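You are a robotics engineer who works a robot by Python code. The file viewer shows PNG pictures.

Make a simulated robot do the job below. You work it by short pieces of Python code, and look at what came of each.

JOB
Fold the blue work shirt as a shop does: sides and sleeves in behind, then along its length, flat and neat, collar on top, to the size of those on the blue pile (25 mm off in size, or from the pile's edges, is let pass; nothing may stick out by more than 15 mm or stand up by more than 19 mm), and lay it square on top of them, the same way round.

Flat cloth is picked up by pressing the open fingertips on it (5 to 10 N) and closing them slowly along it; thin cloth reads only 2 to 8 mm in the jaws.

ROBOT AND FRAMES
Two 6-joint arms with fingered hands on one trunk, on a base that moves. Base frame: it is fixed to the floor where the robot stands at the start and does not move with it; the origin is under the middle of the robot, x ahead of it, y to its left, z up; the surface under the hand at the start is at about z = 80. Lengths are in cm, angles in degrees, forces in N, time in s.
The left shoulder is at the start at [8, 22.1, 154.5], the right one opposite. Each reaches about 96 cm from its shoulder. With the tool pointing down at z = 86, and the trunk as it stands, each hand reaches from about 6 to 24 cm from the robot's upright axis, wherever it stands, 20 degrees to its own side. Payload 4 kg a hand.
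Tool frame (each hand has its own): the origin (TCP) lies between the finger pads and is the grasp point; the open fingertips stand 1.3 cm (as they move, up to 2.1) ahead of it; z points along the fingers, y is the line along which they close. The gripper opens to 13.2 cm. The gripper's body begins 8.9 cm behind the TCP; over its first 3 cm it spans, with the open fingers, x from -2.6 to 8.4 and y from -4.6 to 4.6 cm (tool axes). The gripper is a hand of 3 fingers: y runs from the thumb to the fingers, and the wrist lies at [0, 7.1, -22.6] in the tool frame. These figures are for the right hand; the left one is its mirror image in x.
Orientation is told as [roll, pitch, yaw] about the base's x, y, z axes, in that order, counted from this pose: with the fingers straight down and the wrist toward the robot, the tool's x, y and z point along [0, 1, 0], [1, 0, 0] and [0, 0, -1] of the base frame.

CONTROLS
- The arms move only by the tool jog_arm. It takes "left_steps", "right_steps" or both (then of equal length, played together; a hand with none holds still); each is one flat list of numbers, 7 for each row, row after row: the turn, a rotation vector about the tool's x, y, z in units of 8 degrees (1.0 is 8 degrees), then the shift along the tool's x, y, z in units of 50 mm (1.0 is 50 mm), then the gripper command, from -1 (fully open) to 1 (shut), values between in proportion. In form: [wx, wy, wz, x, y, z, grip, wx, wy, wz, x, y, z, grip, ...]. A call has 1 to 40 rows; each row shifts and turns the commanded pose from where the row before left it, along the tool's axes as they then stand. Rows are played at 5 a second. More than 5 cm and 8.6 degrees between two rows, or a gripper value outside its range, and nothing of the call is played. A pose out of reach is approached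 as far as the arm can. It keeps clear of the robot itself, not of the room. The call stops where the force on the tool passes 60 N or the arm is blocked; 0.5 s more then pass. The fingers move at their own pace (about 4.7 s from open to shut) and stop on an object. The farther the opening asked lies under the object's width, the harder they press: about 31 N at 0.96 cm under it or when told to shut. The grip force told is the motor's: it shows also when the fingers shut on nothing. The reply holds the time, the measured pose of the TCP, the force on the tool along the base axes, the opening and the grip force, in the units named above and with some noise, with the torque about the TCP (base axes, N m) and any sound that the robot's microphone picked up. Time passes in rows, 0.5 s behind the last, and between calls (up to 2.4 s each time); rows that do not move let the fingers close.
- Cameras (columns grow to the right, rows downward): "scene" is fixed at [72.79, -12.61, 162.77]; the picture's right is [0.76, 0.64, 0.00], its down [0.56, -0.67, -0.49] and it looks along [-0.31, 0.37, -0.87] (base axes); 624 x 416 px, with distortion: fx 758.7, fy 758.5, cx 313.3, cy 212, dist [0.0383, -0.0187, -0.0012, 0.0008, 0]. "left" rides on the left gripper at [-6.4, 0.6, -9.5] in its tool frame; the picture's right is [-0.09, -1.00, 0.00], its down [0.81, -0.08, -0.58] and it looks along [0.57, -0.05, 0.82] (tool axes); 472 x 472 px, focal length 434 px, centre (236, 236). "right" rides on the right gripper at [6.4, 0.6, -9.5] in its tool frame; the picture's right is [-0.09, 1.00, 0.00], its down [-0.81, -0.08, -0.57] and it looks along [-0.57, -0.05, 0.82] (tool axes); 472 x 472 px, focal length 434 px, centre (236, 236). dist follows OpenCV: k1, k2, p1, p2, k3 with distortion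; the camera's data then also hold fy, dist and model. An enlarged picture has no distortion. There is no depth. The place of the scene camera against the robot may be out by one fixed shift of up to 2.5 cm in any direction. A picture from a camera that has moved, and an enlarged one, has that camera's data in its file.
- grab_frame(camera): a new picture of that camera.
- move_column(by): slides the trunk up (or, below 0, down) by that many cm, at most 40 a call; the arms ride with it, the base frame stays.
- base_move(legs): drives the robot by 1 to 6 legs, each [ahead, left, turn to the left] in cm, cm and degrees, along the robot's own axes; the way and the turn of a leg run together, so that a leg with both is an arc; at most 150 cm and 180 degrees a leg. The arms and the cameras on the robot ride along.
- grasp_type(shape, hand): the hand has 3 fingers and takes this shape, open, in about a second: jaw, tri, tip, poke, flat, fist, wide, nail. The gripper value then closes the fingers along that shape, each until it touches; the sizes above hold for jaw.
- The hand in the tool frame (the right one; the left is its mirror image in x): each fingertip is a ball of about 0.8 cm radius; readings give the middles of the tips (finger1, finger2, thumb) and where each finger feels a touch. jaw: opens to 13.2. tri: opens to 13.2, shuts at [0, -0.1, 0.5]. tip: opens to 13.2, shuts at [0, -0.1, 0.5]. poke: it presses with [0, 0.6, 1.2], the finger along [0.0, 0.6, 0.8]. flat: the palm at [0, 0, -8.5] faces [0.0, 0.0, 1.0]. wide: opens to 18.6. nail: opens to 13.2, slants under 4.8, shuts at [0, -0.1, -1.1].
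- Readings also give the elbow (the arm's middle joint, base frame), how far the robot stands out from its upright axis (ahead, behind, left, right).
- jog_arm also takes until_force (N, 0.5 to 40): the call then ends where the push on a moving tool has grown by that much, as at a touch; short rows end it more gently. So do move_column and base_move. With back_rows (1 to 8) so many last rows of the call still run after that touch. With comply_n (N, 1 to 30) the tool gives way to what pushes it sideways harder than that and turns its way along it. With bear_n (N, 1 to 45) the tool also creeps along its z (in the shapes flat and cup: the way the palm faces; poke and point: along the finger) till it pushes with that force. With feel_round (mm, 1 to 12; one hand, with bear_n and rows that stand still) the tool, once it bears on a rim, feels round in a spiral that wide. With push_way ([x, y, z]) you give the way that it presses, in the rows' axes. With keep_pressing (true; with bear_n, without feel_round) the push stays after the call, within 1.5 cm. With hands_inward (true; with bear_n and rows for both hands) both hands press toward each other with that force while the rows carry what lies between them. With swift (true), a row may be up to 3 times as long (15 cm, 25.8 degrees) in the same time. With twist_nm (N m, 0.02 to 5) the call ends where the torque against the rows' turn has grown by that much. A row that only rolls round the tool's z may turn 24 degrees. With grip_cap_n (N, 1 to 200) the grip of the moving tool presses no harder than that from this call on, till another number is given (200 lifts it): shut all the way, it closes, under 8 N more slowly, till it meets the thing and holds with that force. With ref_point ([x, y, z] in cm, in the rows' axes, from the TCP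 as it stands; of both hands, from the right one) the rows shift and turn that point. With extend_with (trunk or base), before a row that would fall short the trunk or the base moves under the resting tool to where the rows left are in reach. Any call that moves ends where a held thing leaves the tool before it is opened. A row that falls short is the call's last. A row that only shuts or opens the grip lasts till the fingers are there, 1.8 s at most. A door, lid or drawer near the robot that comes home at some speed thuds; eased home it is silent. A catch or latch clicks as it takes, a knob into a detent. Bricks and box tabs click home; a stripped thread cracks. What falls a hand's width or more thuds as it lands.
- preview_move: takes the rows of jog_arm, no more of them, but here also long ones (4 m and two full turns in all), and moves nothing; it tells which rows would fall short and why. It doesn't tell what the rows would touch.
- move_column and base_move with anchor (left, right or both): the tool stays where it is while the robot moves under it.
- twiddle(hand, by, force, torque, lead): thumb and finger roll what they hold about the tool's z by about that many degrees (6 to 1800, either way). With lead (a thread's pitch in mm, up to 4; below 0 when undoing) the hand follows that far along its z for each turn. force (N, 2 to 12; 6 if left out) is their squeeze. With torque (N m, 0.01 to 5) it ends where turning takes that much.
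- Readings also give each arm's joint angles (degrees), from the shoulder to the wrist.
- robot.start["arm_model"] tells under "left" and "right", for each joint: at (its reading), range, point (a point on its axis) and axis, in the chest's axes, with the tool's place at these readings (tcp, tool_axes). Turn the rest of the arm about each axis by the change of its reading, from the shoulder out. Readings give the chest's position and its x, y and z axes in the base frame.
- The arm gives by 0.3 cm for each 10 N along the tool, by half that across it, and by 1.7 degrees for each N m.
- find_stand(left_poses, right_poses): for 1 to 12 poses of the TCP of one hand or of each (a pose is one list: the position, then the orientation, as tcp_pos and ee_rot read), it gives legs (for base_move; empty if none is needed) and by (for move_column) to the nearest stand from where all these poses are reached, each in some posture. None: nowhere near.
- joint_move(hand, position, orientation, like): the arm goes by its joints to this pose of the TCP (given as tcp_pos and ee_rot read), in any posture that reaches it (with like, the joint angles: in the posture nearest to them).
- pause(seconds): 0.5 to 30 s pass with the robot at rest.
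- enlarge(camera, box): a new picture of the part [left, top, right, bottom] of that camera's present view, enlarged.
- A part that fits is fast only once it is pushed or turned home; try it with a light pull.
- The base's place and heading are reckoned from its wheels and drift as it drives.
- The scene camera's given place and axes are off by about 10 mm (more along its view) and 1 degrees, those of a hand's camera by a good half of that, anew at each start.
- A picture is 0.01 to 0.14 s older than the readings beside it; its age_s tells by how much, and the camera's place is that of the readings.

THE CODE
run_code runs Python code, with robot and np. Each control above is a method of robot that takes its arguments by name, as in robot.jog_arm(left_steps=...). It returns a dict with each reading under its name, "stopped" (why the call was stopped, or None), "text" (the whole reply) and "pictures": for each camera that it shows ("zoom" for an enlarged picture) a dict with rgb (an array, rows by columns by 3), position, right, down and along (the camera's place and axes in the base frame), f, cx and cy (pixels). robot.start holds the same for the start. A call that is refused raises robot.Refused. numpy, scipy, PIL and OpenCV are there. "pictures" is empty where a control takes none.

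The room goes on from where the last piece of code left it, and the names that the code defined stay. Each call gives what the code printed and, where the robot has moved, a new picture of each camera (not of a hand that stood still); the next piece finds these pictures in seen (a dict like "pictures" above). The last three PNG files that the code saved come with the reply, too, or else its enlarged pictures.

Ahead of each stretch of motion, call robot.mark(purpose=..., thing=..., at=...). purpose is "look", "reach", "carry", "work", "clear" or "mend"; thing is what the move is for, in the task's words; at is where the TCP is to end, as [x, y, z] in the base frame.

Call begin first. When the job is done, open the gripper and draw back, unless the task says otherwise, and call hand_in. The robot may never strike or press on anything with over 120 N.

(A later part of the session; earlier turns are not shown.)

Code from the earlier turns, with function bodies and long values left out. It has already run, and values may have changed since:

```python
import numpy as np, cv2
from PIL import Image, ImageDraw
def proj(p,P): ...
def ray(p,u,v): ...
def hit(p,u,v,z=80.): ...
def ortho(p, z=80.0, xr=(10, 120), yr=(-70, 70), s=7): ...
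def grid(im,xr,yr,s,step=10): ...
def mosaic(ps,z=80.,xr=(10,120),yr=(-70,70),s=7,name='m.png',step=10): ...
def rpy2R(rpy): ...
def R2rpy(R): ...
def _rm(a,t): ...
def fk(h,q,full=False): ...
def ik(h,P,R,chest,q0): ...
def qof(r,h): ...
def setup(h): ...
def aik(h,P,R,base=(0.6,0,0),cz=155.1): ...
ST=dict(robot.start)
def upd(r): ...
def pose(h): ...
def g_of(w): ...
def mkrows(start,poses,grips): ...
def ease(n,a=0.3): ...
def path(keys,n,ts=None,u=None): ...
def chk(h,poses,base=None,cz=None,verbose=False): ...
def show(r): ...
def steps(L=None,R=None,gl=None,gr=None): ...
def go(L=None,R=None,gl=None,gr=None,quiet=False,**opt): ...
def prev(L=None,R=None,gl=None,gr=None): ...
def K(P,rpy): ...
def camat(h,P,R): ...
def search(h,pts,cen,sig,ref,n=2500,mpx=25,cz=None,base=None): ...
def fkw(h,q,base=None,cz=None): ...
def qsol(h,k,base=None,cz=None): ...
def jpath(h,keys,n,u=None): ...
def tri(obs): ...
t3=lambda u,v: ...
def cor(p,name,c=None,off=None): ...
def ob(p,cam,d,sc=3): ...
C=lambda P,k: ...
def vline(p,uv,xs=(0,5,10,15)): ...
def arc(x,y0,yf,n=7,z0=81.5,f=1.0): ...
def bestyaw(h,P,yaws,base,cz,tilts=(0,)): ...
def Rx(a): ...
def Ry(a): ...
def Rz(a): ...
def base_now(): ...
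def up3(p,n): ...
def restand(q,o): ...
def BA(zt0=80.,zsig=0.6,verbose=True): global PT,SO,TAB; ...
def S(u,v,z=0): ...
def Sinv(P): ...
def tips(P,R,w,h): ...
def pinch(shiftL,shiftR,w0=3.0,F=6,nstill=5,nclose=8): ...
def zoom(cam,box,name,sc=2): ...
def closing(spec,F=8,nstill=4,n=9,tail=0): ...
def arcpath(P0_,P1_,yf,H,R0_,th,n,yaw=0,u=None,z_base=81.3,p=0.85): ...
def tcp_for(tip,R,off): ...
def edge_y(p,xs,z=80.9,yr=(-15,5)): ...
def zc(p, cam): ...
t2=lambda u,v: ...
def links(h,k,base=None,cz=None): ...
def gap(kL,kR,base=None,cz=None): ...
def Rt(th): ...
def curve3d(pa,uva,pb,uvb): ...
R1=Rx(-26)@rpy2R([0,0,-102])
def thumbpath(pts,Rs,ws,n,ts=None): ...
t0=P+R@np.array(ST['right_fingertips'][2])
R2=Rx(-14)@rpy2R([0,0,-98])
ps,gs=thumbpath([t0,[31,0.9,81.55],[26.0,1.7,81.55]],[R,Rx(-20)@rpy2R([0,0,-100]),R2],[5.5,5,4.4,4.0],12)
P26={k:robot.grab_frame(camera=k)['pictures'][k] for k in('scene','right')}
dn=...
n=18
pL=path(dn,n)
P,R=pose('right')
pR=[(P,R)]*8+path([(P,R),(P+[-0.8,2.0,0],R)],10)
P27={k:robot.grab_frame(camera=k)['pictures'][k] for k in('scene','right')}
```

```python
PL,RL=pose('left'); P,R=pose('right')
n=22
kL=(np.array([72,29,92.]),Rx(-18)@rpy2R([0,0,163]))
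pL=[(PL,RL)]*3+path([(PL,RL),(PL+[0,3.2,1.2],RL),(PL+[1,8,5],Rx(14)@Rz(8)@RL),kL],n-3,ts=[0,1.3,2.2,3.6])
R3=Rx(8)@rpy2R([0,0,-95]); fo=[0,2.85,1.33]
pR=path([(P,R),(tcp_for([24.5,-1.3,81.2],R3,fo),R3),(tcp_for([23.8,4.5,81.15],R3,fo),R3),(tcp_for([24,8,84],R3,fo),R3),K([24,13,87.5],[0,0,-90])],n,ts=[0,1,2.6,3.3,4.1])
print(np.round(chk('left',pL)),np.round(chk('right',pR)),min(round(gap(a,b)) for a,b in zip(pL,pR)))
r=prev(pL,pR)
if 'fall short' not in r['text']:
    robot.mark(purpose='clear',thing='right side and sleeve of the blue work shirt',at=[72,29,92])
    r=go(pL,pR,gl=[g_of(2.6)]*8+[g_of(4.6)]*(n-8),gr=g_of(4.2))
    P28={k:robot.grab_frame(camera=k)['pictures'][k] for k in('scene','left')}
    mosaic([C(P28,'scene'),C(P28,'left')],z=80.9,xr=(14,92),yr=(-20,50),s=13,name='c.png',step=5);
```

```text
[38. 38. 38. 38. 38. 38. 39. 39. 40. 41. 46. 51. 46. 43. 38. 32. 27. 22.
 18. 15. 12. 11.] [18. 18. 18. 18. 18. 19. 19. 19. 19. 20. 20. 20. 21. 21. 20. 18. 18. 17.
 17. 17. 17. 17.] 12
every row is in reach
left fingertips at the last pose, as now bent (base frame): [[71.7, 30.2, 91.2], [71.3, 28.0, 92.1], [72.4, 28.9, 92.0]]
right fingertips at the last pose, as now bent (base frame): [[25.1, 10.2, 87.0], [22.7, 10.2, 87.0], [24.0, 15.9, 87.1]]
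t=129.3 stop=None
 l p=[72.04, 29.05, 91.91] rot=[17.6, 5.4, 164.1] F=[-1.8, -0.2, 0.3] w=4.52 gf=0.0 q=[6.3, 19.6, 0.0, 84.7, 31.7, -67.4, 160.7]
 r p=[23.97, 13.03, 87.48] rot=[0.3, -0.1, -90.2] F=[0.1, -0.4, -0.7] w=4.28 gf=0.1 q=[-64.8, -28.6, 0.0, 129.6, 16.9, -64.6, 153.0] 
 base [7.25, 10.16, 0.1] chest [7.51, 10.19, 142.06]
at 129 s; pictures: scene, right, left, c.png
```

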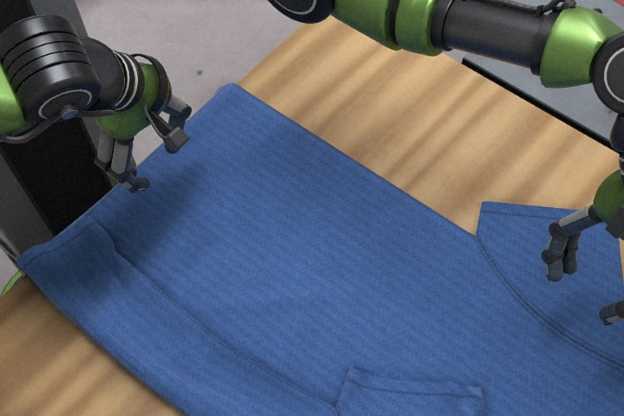

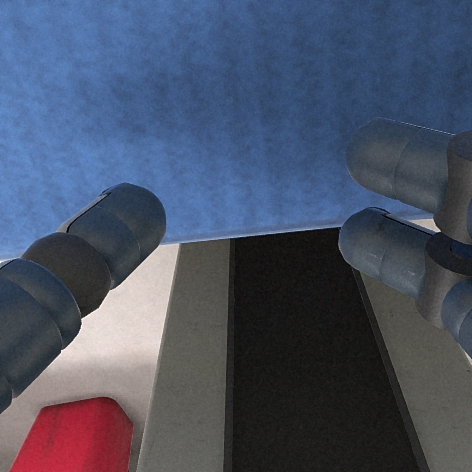

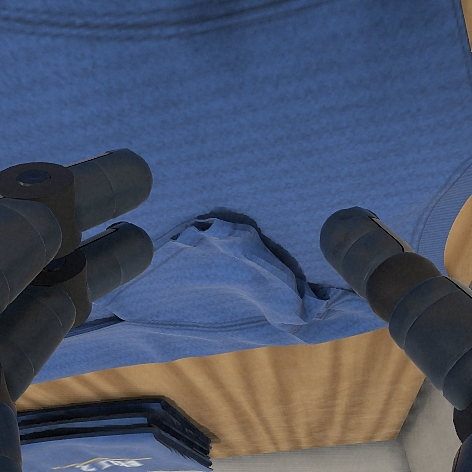

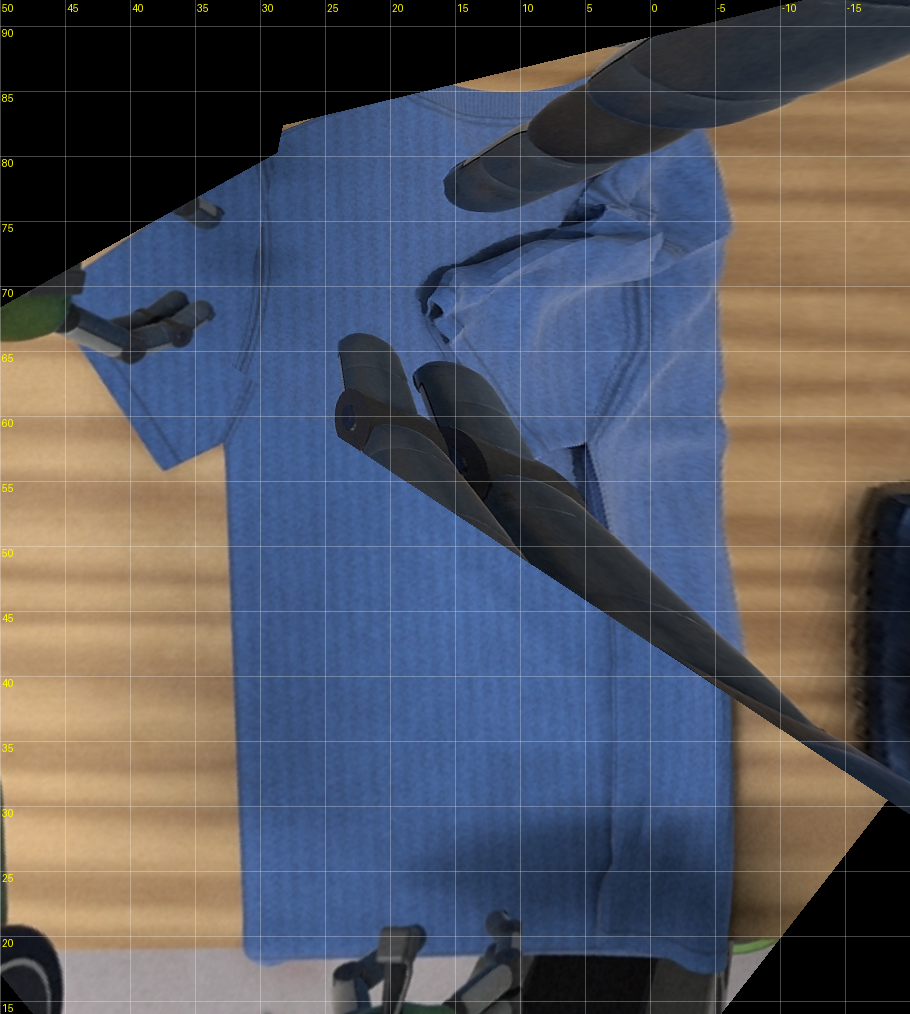

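```python
ZL=zoom('left',[130,160,400,400],'a.png',sc=3); Z=zoom('scene',[320,330,540,416],'b.png')
```

```text
at 129 s; pictures: a.png, b.png
```

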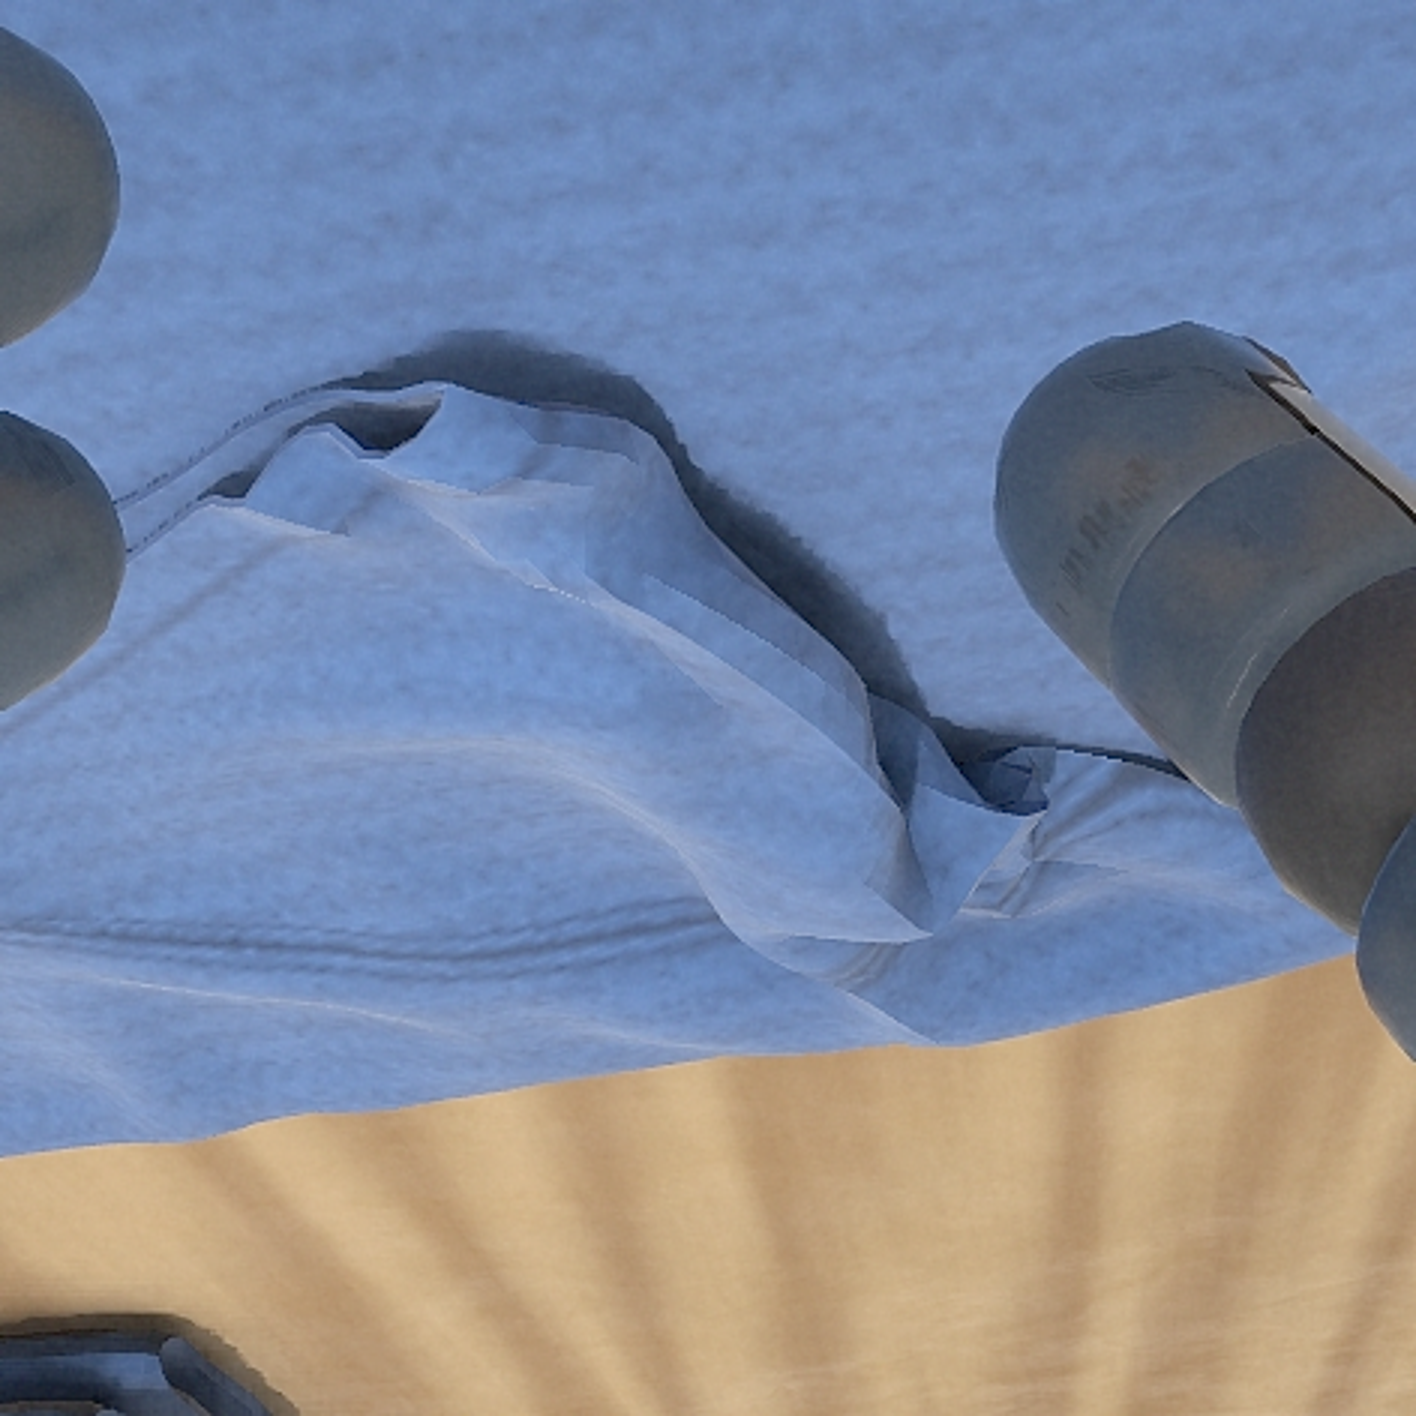

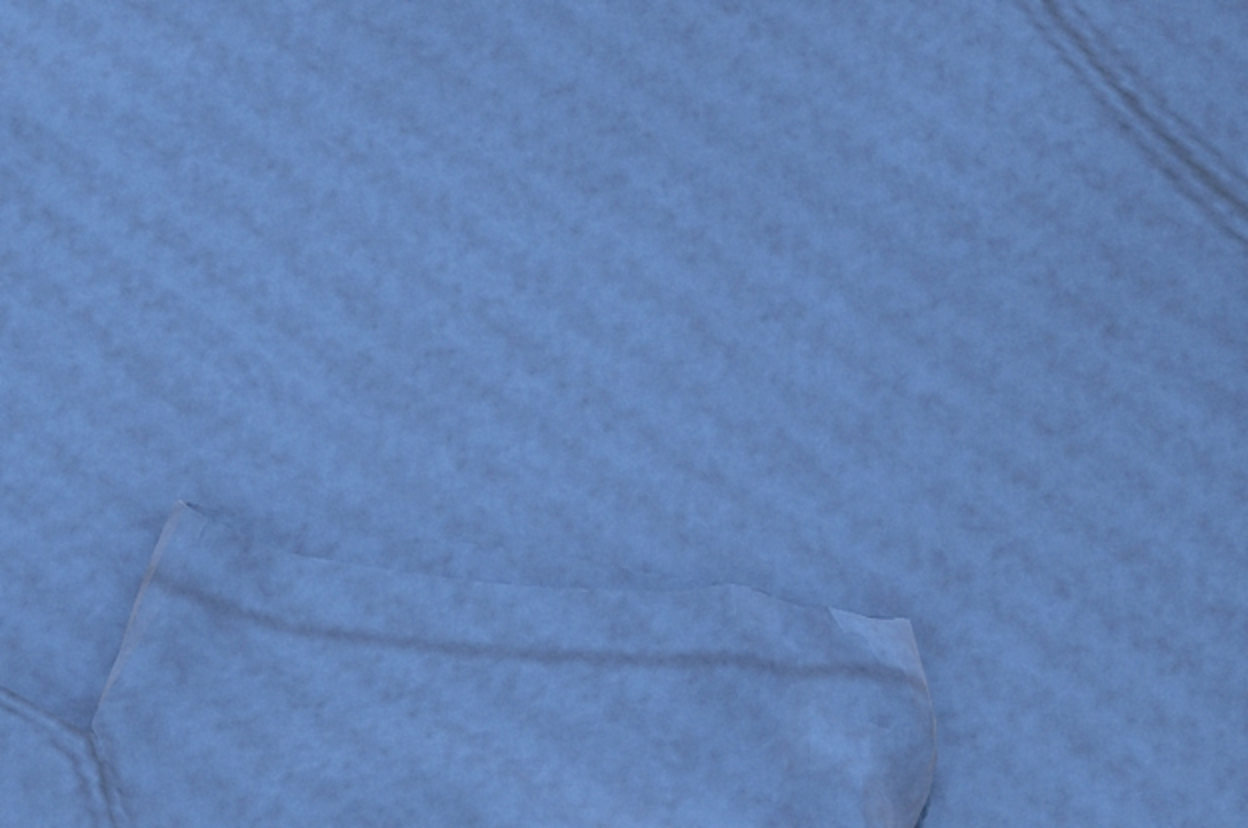

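```python
sc=C(P28,'scene')
for uv in((229,83),(300,126),(476,236),(482,202),(613,214)): print(np.round(hit(sc,*uv,80.5),2))
cl=lambda x:6.5+(x-20)*0.0325
RRn=rpy2R([0,0,-82]); RLf=rpy2R([0,0,84])
n=26
def arcs(PR,PL,RRn,RLf,eR,eL):
    aR=arcpath(PR,eR,21.05,80.5+abs(PR[1]-21.05)+0.3,RRn,lambda t:45*min(1,t*1.3),n,yaw=-6)
    aL=arcpath(PL,eL,22.6,80.5+abs(PL[1]-22.6)-0.2,RLf,lambda t:24*np.sin(np.pi*min(t*1.3,0.5+t*0.3)),n,yaw=12)
    return aL,aR
aL,aR=arcs(np.array([21.8,27.5,81.5]),np.array([67.7,40,81.4]),RRn,RLf,np.array([22.1,16,83.6]),np.array([68.9,6.5,83.2]))
print(np.round(chk('left',aL)),np.round(chk('right',aR)),[round(gap(a,b)) for a,b in zip(aL,aR)])
```

```text
[18.05 30.98 80.5 ]
[30.46 31.78 80.5 ]
[57.99 33.1  80.5 ]
[55.82 37.59 80.5 ]
[69.15 46.49 80.5 ]
[15. 15. 13. 12. 10.  9.  7.  6.  5.  4.  4.  5.  6.  8. 10. 13. 16. 20.
 23. 27. 31. 35. 38. 40. 38. 38.] [17. 18. 18. 19. 20. 22. 23. 26. 28. 27. 26. 26. 26. 26. 27. 28. 28. 27.
 27. 26. 26. 26. 26. 27. 27. 27.] [9, 9, 8, 8, 8, 8, 8, 8, 9, 9, 10, 10, 11, 12, 12, 13, 14, 14, 15, 16, 16, 17, 17, 18, 18, 18]
at 129 s; pictures: none, as the robot has not moved
```

```python
kL=K([68.3,42.2,85.5],[0,0,86]); kR=K([21.8,29.3,85],[0,0,-82])
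n=15
pL=path([pose('left'),kL],n); pR=path([pose('right'),kR],n)
print(np.round(chk('left',pL)).min(),np.round(chk('right',pR)).min(),min(round(gap(a,b)) for a,b in zip(pL,pR)))
r=prev(pL,pR)
if 'fall short' not in r['text']:
    robot.mark(purpose='reach',thing='left hem corner and left sleeve of the blue work shirt',at=[68.3,42.2,85.5])
    r=go(pL,pR,g_of(4.4),g_of(4.2))
    P29={k:robot.grab_frame(camera=k)['pictures'][k] for k in('left','right')}
    mosaic([C(P29,'left')],z=80.45,xr=(54,78),yr=(30,52),s=32,name='a.png',step=2);
    mosaic([C(P29,'right')],z=80.45,xr=(14,32),yr=(20,38),s=36,name='b.png',step=2);
```

```text
11.0 14.0 7
every row is in reach
left fingertips at the last pose, as now bent (base frame): [[69.7, 45.2, 85.1], [67.3, 45.4, 85.0], [68.1, 39.0, 85.1]]
right fingertips at the last pose, as now bent (base frame): [[23.3, 26.6, 84.5], [21.0, 26.2, 84.5], [21.3, 32.2, 84.6]]
t=133.7 stop=None
 l p=[68.34, 42.2, 85.5] rot=[0.0, -0.3, 85.9] F=[-0.6, -0.9, 0.9] w=4.36 gf=0.1 q=[17.0, 29.5, 0.0, 61.7, 37.8, -104.4, 73.9]
 r p=[21.77, 29.29, 85.06] rot=[-0.2, -0.1, -81.9] F=[0.1, -0.2, -0.2] w=4.28 gf=0.1 q=[-77.7, -4.9, 0.0, 106.7, 14.2, -64.4, 158.1] 
 base [7.25, 10.16, 0.1] chest [7.53, 10.31, 142.06]
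at 134 s; pictures: scene, right, left, a.png, b.png
```

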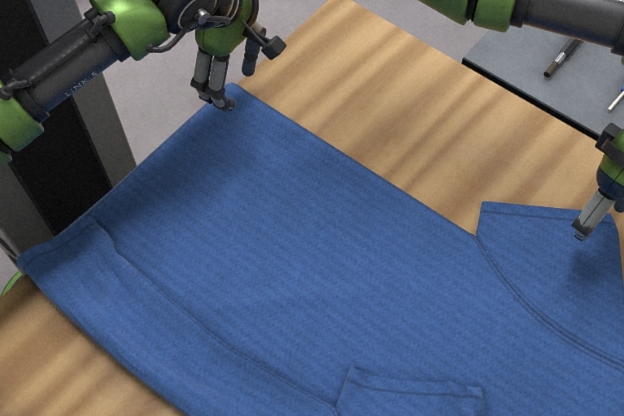

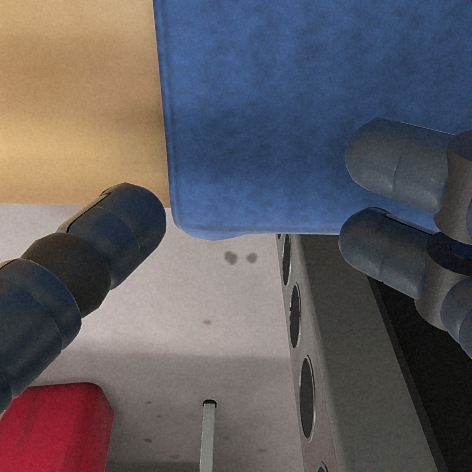

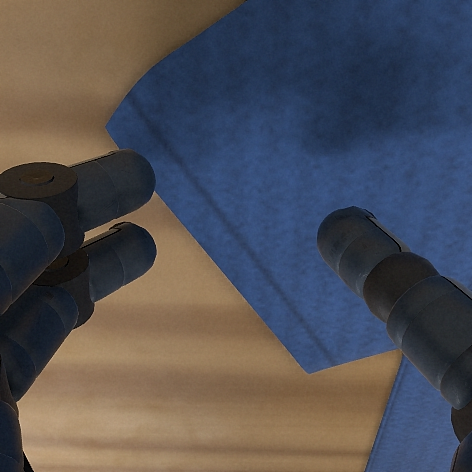

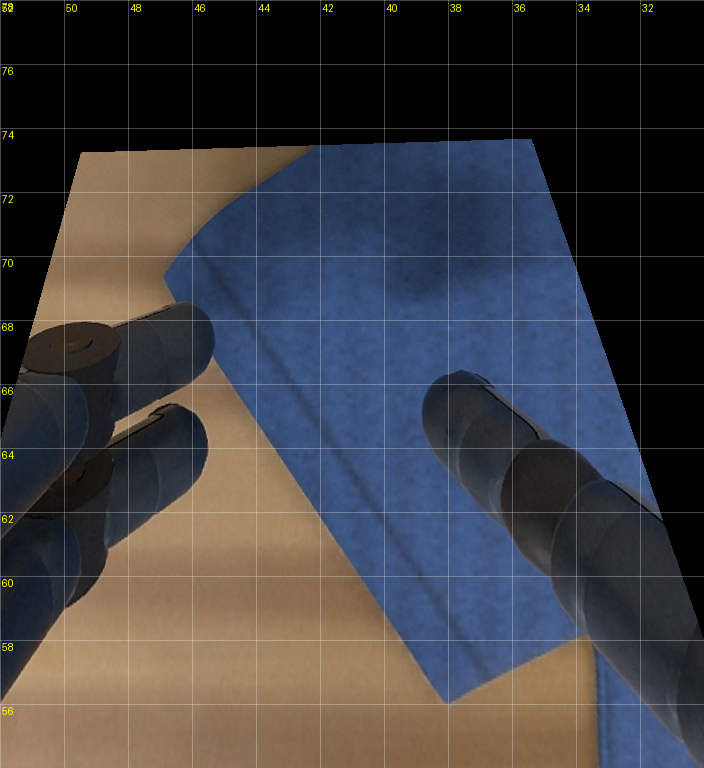

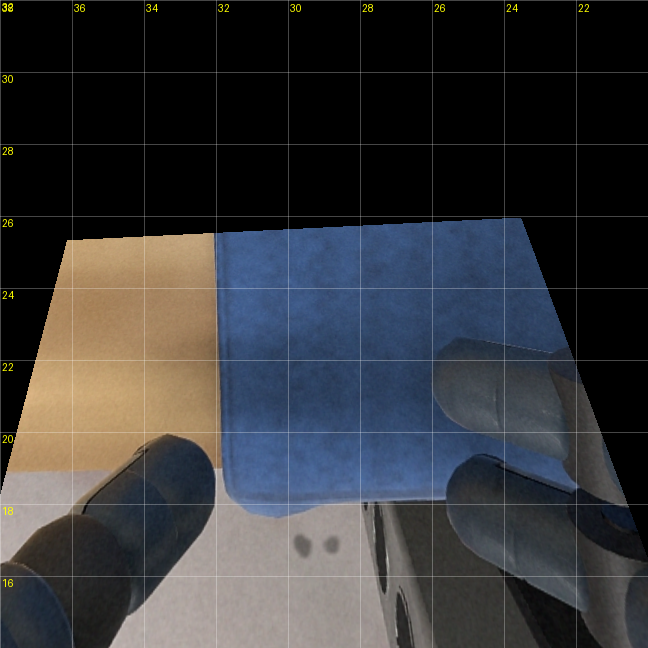

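```python
gR0=(np.array([21.8,30.0,82.2]),Rx(1)@rpy2R([0,0,-82])); gL0=(np.array([68.9,42.45,82.2]),Rx(1.5)@rpy2R([0,0,84]))
robot.mark(purpose='reach',thing='left hem corner and left sleeve of the blue work shirt',at=[68.9,42.45,81.5])
r=go(path([pose('left'),gL0],5),path([pose('right'),gR0],5),quiet=True)
robot.mark(purpose='work',thing='left hem corner and left sleeve of the blue work shirt',at=[68.7,40.7,81.4])
r=closing({'left':(4.4,2.0,-1.1),'right':(4.2,1.8,1.2)},F=8,nstill=4,n=8)
```

```text
t=138.3 stop=None
 l p=[68.72, 41.29, 81.33] rot=[0.1, -1.3, 84.1] F=[-0.7, -0.5, 4.8] w=1.4 gf=2.7 q=[15.6, 31.6, 0.0, 51.3, 35.8, -97.8, 68.4]
 r p=[21.96, 28.97, 81.29] rot=[0.1, 1.4, -81.9] F=[0.1, 1.0, 10.2] w=1.1 gf=1.6 q=[-77.0, -6.3, 0.0, 101.5, 16.2, -56.7, 155.0] 
 base [7.25, 10.16, 0.1] chest [7.44, 10.25, 142.08]
[[-1.23, 0.98, 0.31], [1.24, 1.09, 0.12], [0.01, -0.93, 0.04]] [0.12, -0.08, -0.01] []
[[1.21, 0.99, 0.31], [-1.19, 0.81, 0.37], [-0.06, -0.75, 0.11]] [-0.01, 0.04, 0.0] []
at 139 s; pictures: scene, right, left
```

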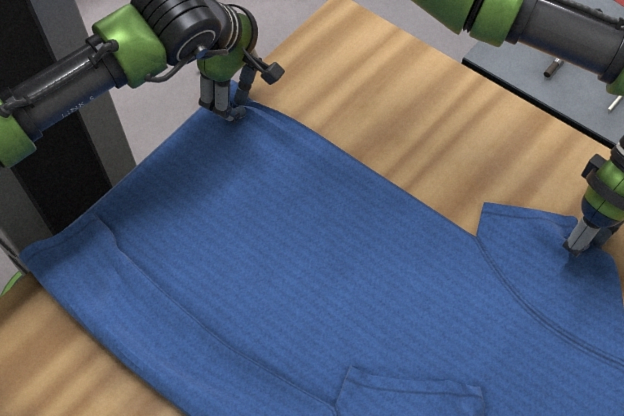

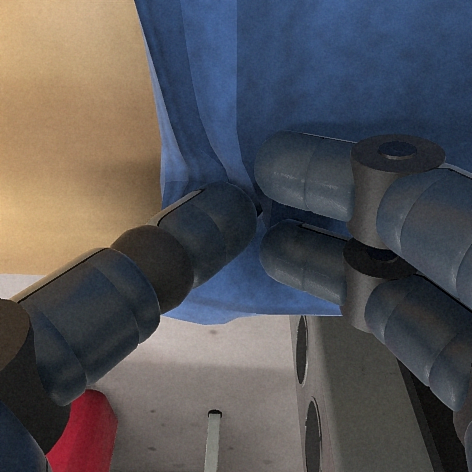

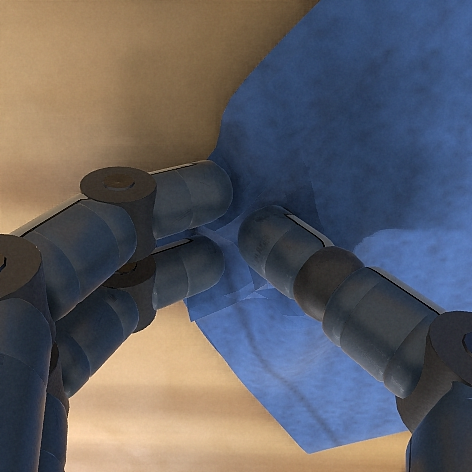

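```python
P30=dict(seen)
zoom('left',[140,100,380,340],'a.png'); zoom('right',[120,100,360,340],'b.png');
```

```text
at 139 s; pictures: a.png, b.png
```

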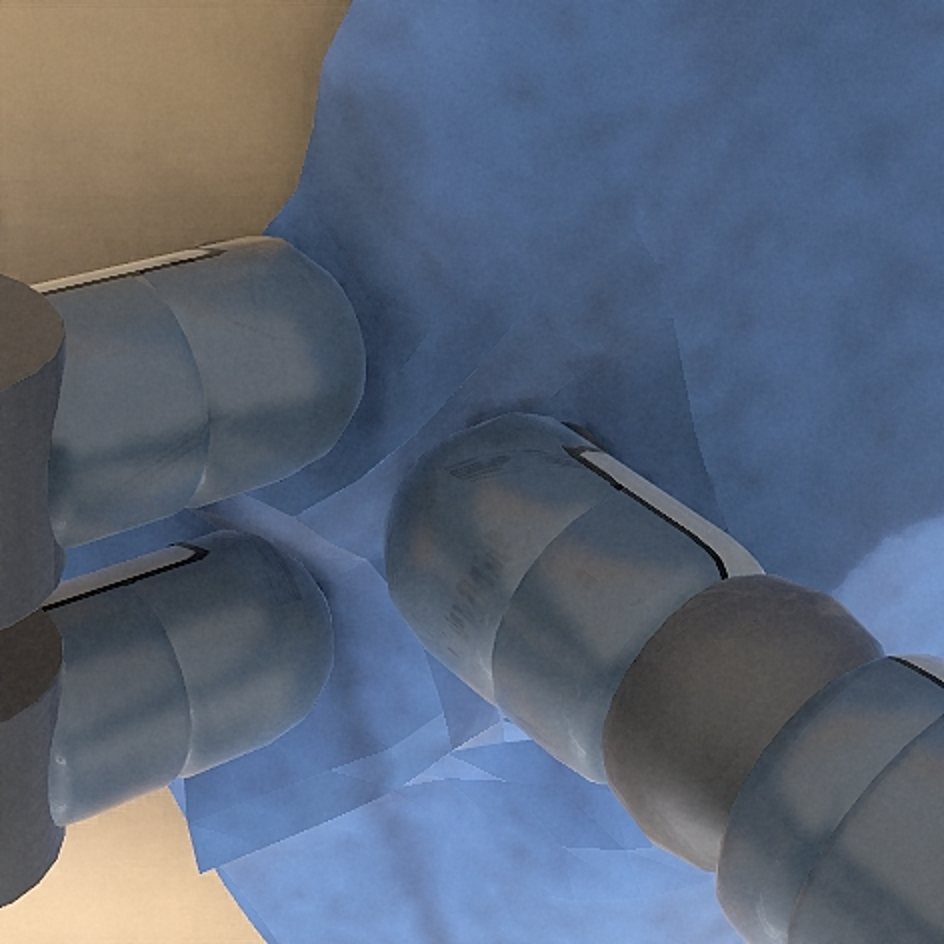

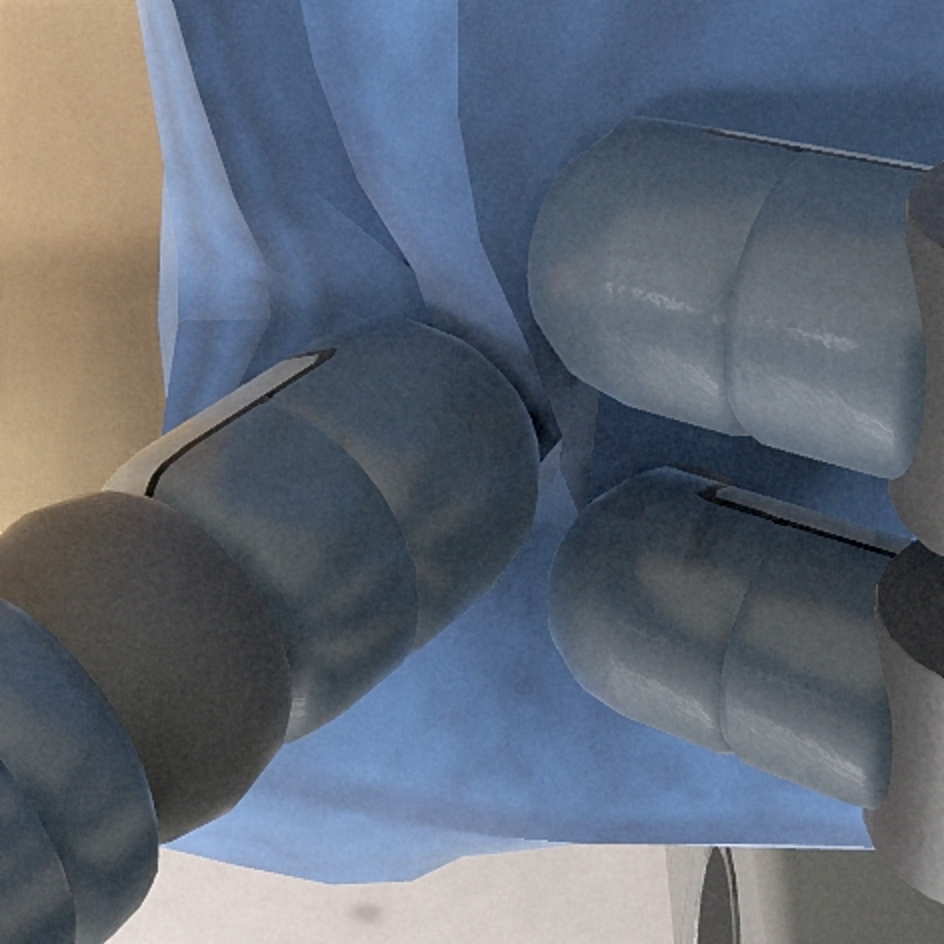

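```python
PL,RL=pose('left');PR,RR=pose('right')
kL=K([68.7,41.6,83.0],[0,0,86]); kR=K([21.8,27.9,83.0],[0,0,-82])
n=11
pL=path([(PL,RL),(PL+[0,0,1.2],RL),kL],n,ts=[0,1,3]); pR=path([(PR,RR),(PR+[0,0,1.2],RR),kR],n,ts=[0,1,3])
robot.mark(purpose='mend',thing='left hem corner and left sleeve of the blue work shirt',at=[68.7,41.6,83])
r=go(pL,pR,[g_of(2.0)]*2+[g_of(5.6)]*9,[g_of(1.8)]*2+[g_of(5.4)]*9)
P31={k:robot.grab_frame(camera=k)['pictures'][k] for k in('left','right')}
mosaic([C(P31,'left')],z=80.45,xr=(54,78),yr=(30,52),s=32,name='a.png',step=2);
mosaic([C(P31,'right')],z=80.45,xr=(14,32),yr=(20,38),s=36,name='b.png',step=2);
print(r['left_fingertips'],r['right_fingertips'])
```

```text
t=141.4 stop=None
 l p=[68.73, 41.67, 82.83] rot=[0.0, 0.1, 85.6] F=[-0.7, -0.9, 0.5] w=5.56 gf=0.0 q=[16.5, 30.9, 0.0, 54.8, 37.6, -100.1, 70.7]
 r p=[21.8, 27.77, 82.54] rot=[0.0, 0.0, -81.8] F=[-0.2, -0.2, -0.4] w=5.32 gf=0.1 q=[-77.2, -7.4, 0.0, 105.0, 15.0, -60.3, 156.2] 
 base [7.25, 10.16, 0.1] chest [7.54, 10.31, 142.06]
[[-1.23, 3.63, 0.43], [1.16, 3.63, 0.42], [0.01, -3.66, 0.4]] [[1.17, 3.52, 0.48], [-1.2, 3.47, 0.53], [0.01, -3.54, 0.48]]
at 141 s; pictures: scene, right, left, a.png, b.png
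```

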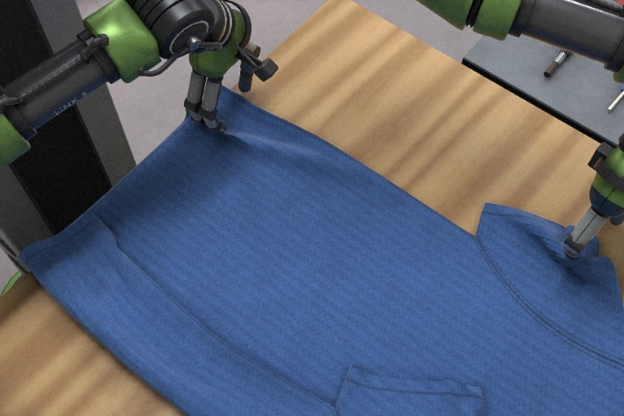

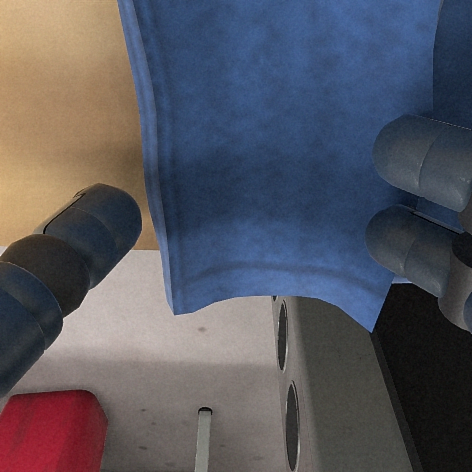

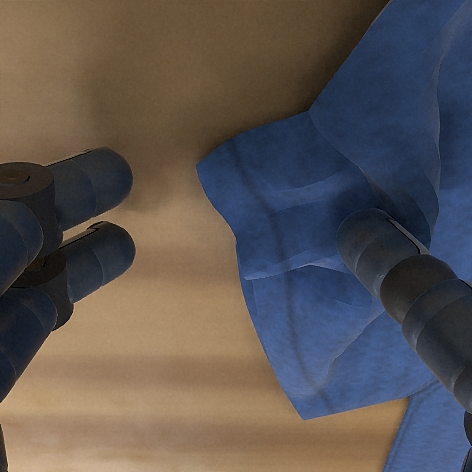

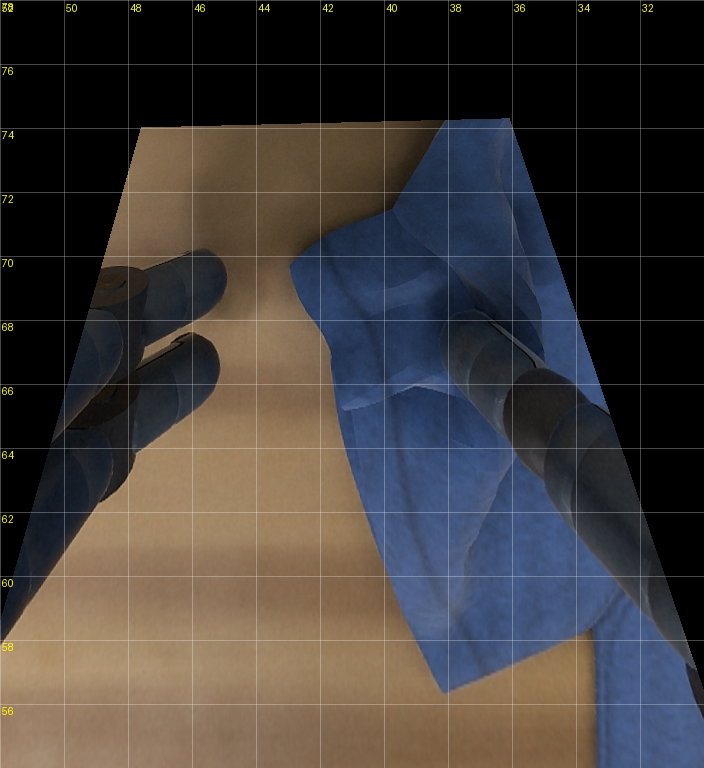

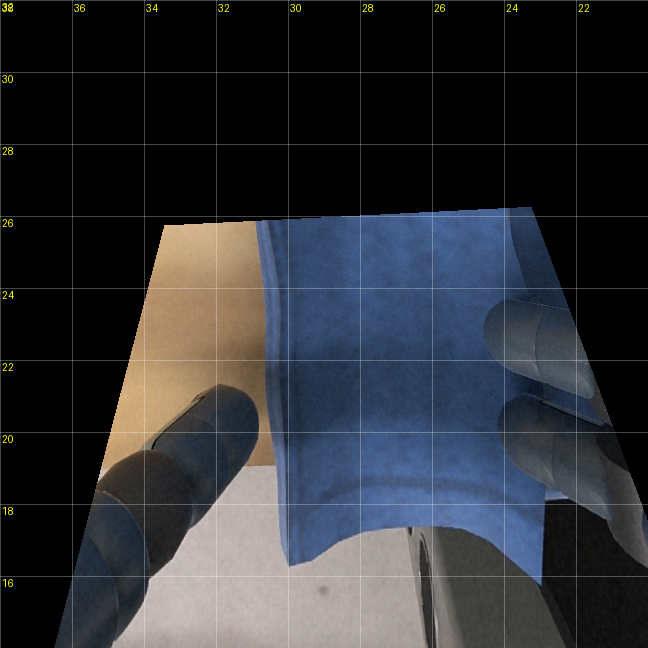

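```python
PL,RL=pose('left');PR,RR=pose('right')
kL=K([68.8,38.9,82.3],[0,0,88])
n=9
pL=path([(PL,RL),(np.array([68.8,40.8,84.2]),RL),(np.array([68.8,39.0,84.0]),kL[1]),kL],n)
pR=path([(PR,RR),(PR+[0,0.1,-0.3],RR)],n)
robot.mark(purpose='mend',thing='left hem corner and left sleeve of the blue work shirt',at=[68.8,38.9,81.4])
r=go(pL,pR,g_of(4.8),g_of(5.4),quiet=True)
r=closing({'left':(4.8,2.4,0),'right':(5.4,2.4,0.3)},F=7,nstill=4,n=9)
```

```text
t=151.5 stop=None
 l p=[68.79, 38.97, 81.39] rot=[0.0, 0.0, 88.0] F=[-1.0, 0.3, 4.6] w=2.1 gf=7.5 q=[13.9, 29.6, 0.0, 54.5, 38.3, -95.7, 73.7]
 r p=[21.79, 27.84, 81.63] rot=[0.0, 0.1, -81.9] F=[-1.0, 2.0, 10.1] w=2.38 gf=0.0 q=[-77.1, -7.4, 0.0, 103.4, 15.4, -58.7, 155.7] 
 base [7.25, 10.17, 0.1] chest [7.44, 10.32, 142.06]
[[-1.28, 1.37, 0.26], [1.25, 1.37, 0.25], [0.02, -1.13, 0.11]] [0.21, -0.15, -0.01] []
[[1.2, 1.96, 0.45], [-1.1, 1.86, 0.48], [-0.02, -2.11, 0.43]] [-0.13, -0.01, -0.03] []
at 152 s; pictures: scene, right, left
```

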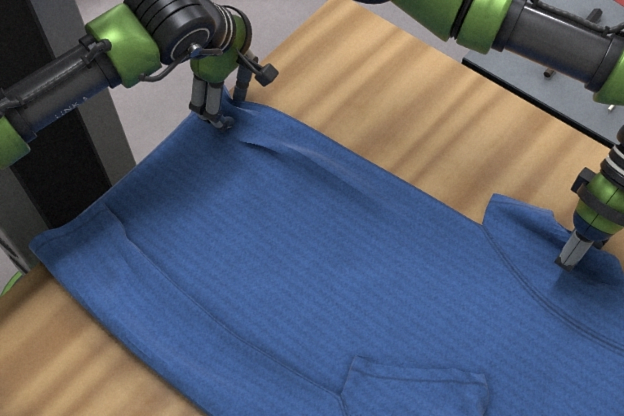

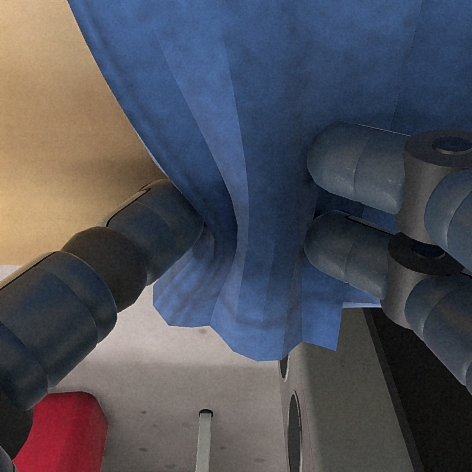

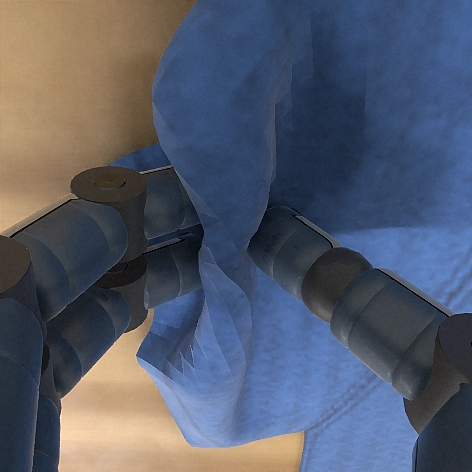

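```python
robot.mark(purpose='work',thing='left hem corner and left sleeve of the blue work shirt',at=[68.8,38.6,81.4])
r=closing({'left':(1.8,0,-0.4),'right':(2.4,0,0.9)},F=5,nstill=0,n=5,tail=3)
P32={k:robot.grab_frame(camera=k)['pictures'][k] for k in('scene','left','right')}
mosaic([C(P32,'scene')],z=80.5,xr=(14,80),yr=(-20,50),s=14,name='c.png',step=5);
Z=zoom('scene',[170,70,420,240],'a.png')
```

```text
t=153.8 stop=None
 l p=[68.76, 38.58, 81.32] rot=[0.1, 0.1, 88.0] F=[-1.3, 0.2, 4.5] w=1.04 gf=31.2 q=[13.6, 29.5, 0.0, 54.6, 38.5, -95.5, 74.0]
 r p=[21.93, 26.82, 81.35] rot=[0.0, 0.1, -81.8] F=[-0.1, 1.4, 5.1] w=1.5 gf=30.9 q=[-76.5, -8.8, 0.0, 104.3, 15.9, -58.4, 154.8] 
 base [7.25, 10.17, 0.1] chest [7.45, 10.29, 142.07]
[[-1.19, 0.78, 0.29], [1.21, 0.68, 0.16], [0.05, -0.55, -0.04]] [0.17, -0.16, 0.0] []
[[1.17, 1.07, 0.29], [-1.25, 0.95, 0.17], [-0.03, -0.8, -0.08]] [-0.03, 0.07, 0.01] []
at 154 s; pictures: scene, right, left, c.png, a.png
```

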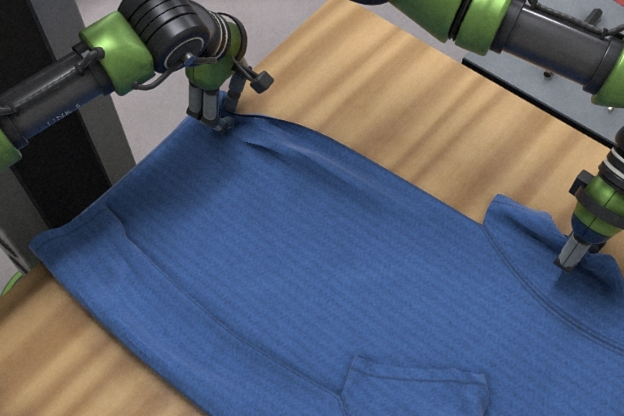

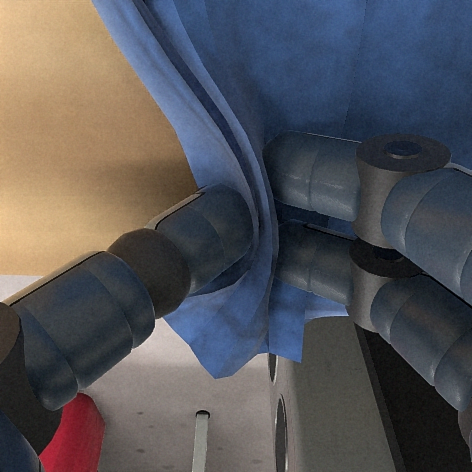

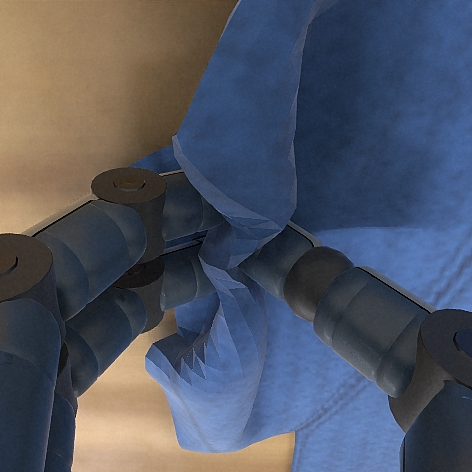

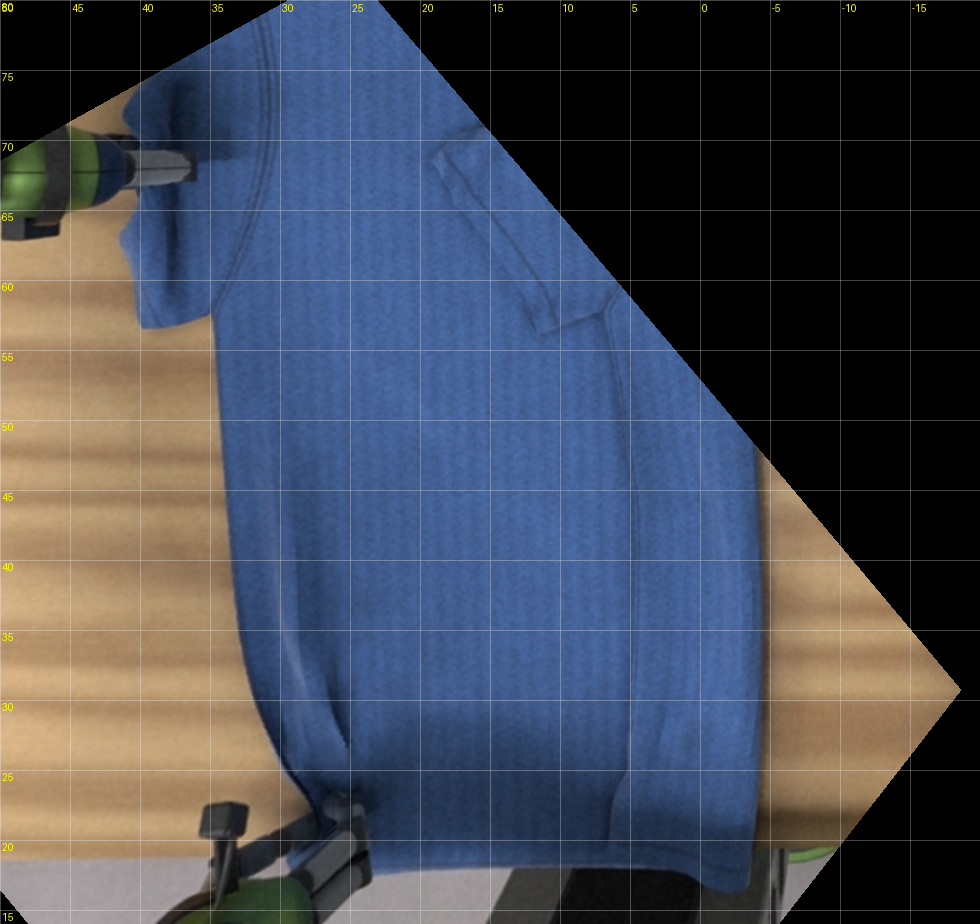

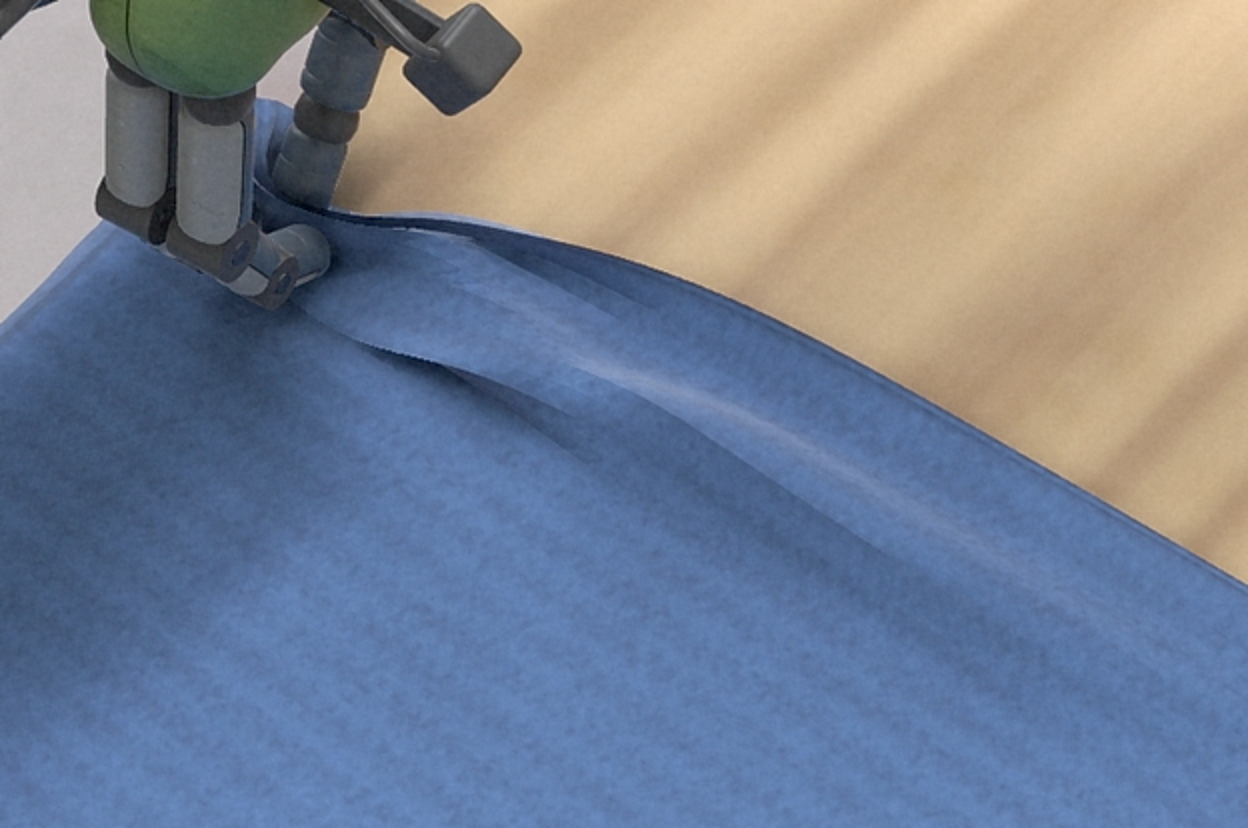

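```python
PL,RL=pose('left');PR,RR=pose('right')
n=26
aR=arcpath(PR,np.array([22.1,19.6,83.7]),23.2,85.4,RR,lambda t:45*min(1,t*1.3),n,yaw=-6)
aL=arcpath(PL,np.array([69.4,13.0,83.6]),24.3,94.4,RL,lambda t:24*np.sin(np.pi*min(t*1.3,0.5+t*0.3)),n,yaw=8)
print(np.round(chk('left',aL)).min(),np.round(chk('right',aR)).min(),min(round(gap(a,b)) for a,b in zip(aL,aR)))
r=prev(aL,aR)
if 'fall short' not in r['text']:
    robot.mark(purpose='work',thing='left side and sleeve of the blue work shirt',at=[69.4,13,83.6])
    r=go(aL,aR)
    P33={k:robot.grab_frame(camera=k)['pictures'][k] for k in('scene','left','right')}
    mosaic([C(P33,'scene')],z=80.9,xr=(14,80),yr=(-20,50),s=14,name='c.png',step=5);
```

```text
10.0 18.0 8
every row is in reach
left fingertips at the last pose, as now bent (base frame): [[70.6, 13.8, 83.3], [68.2, 13.5, 83.3], [69.6, 12.3, 83.2]]
right fingertips at the last pose, as now bent (base frame): [[23.3, 19.0, 82.6], [20.9, 18.9, 82.6], [22.0, 20.1, 84.0]]
t=160.4 stop=None
 l p=[69.51, 12.89, 83.29] rot=[-1.6, -14.2, 96.4] F=[-0.4, -0.3, 1.4] w=0.98 gf=31.1 q=[-19.1, 30.6, 0.0, 57.9, 23.3, -76.7, 111.3]
 r p=[22.06, 19.44, 83.52] rot=[2.5, 44.6, -86.8] F=[2.5, -0.7, -1.7] w=1.36 gf=30.7 q=[-57.1, -35.5, 0.0, 106.5, 107.9, -35.6, 62.9] 
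 base [7.25, 10.16, 0.1] chest [7.49, 10.07, 142.06]
at 160 s; pictures: scene, right, left, c.png
```

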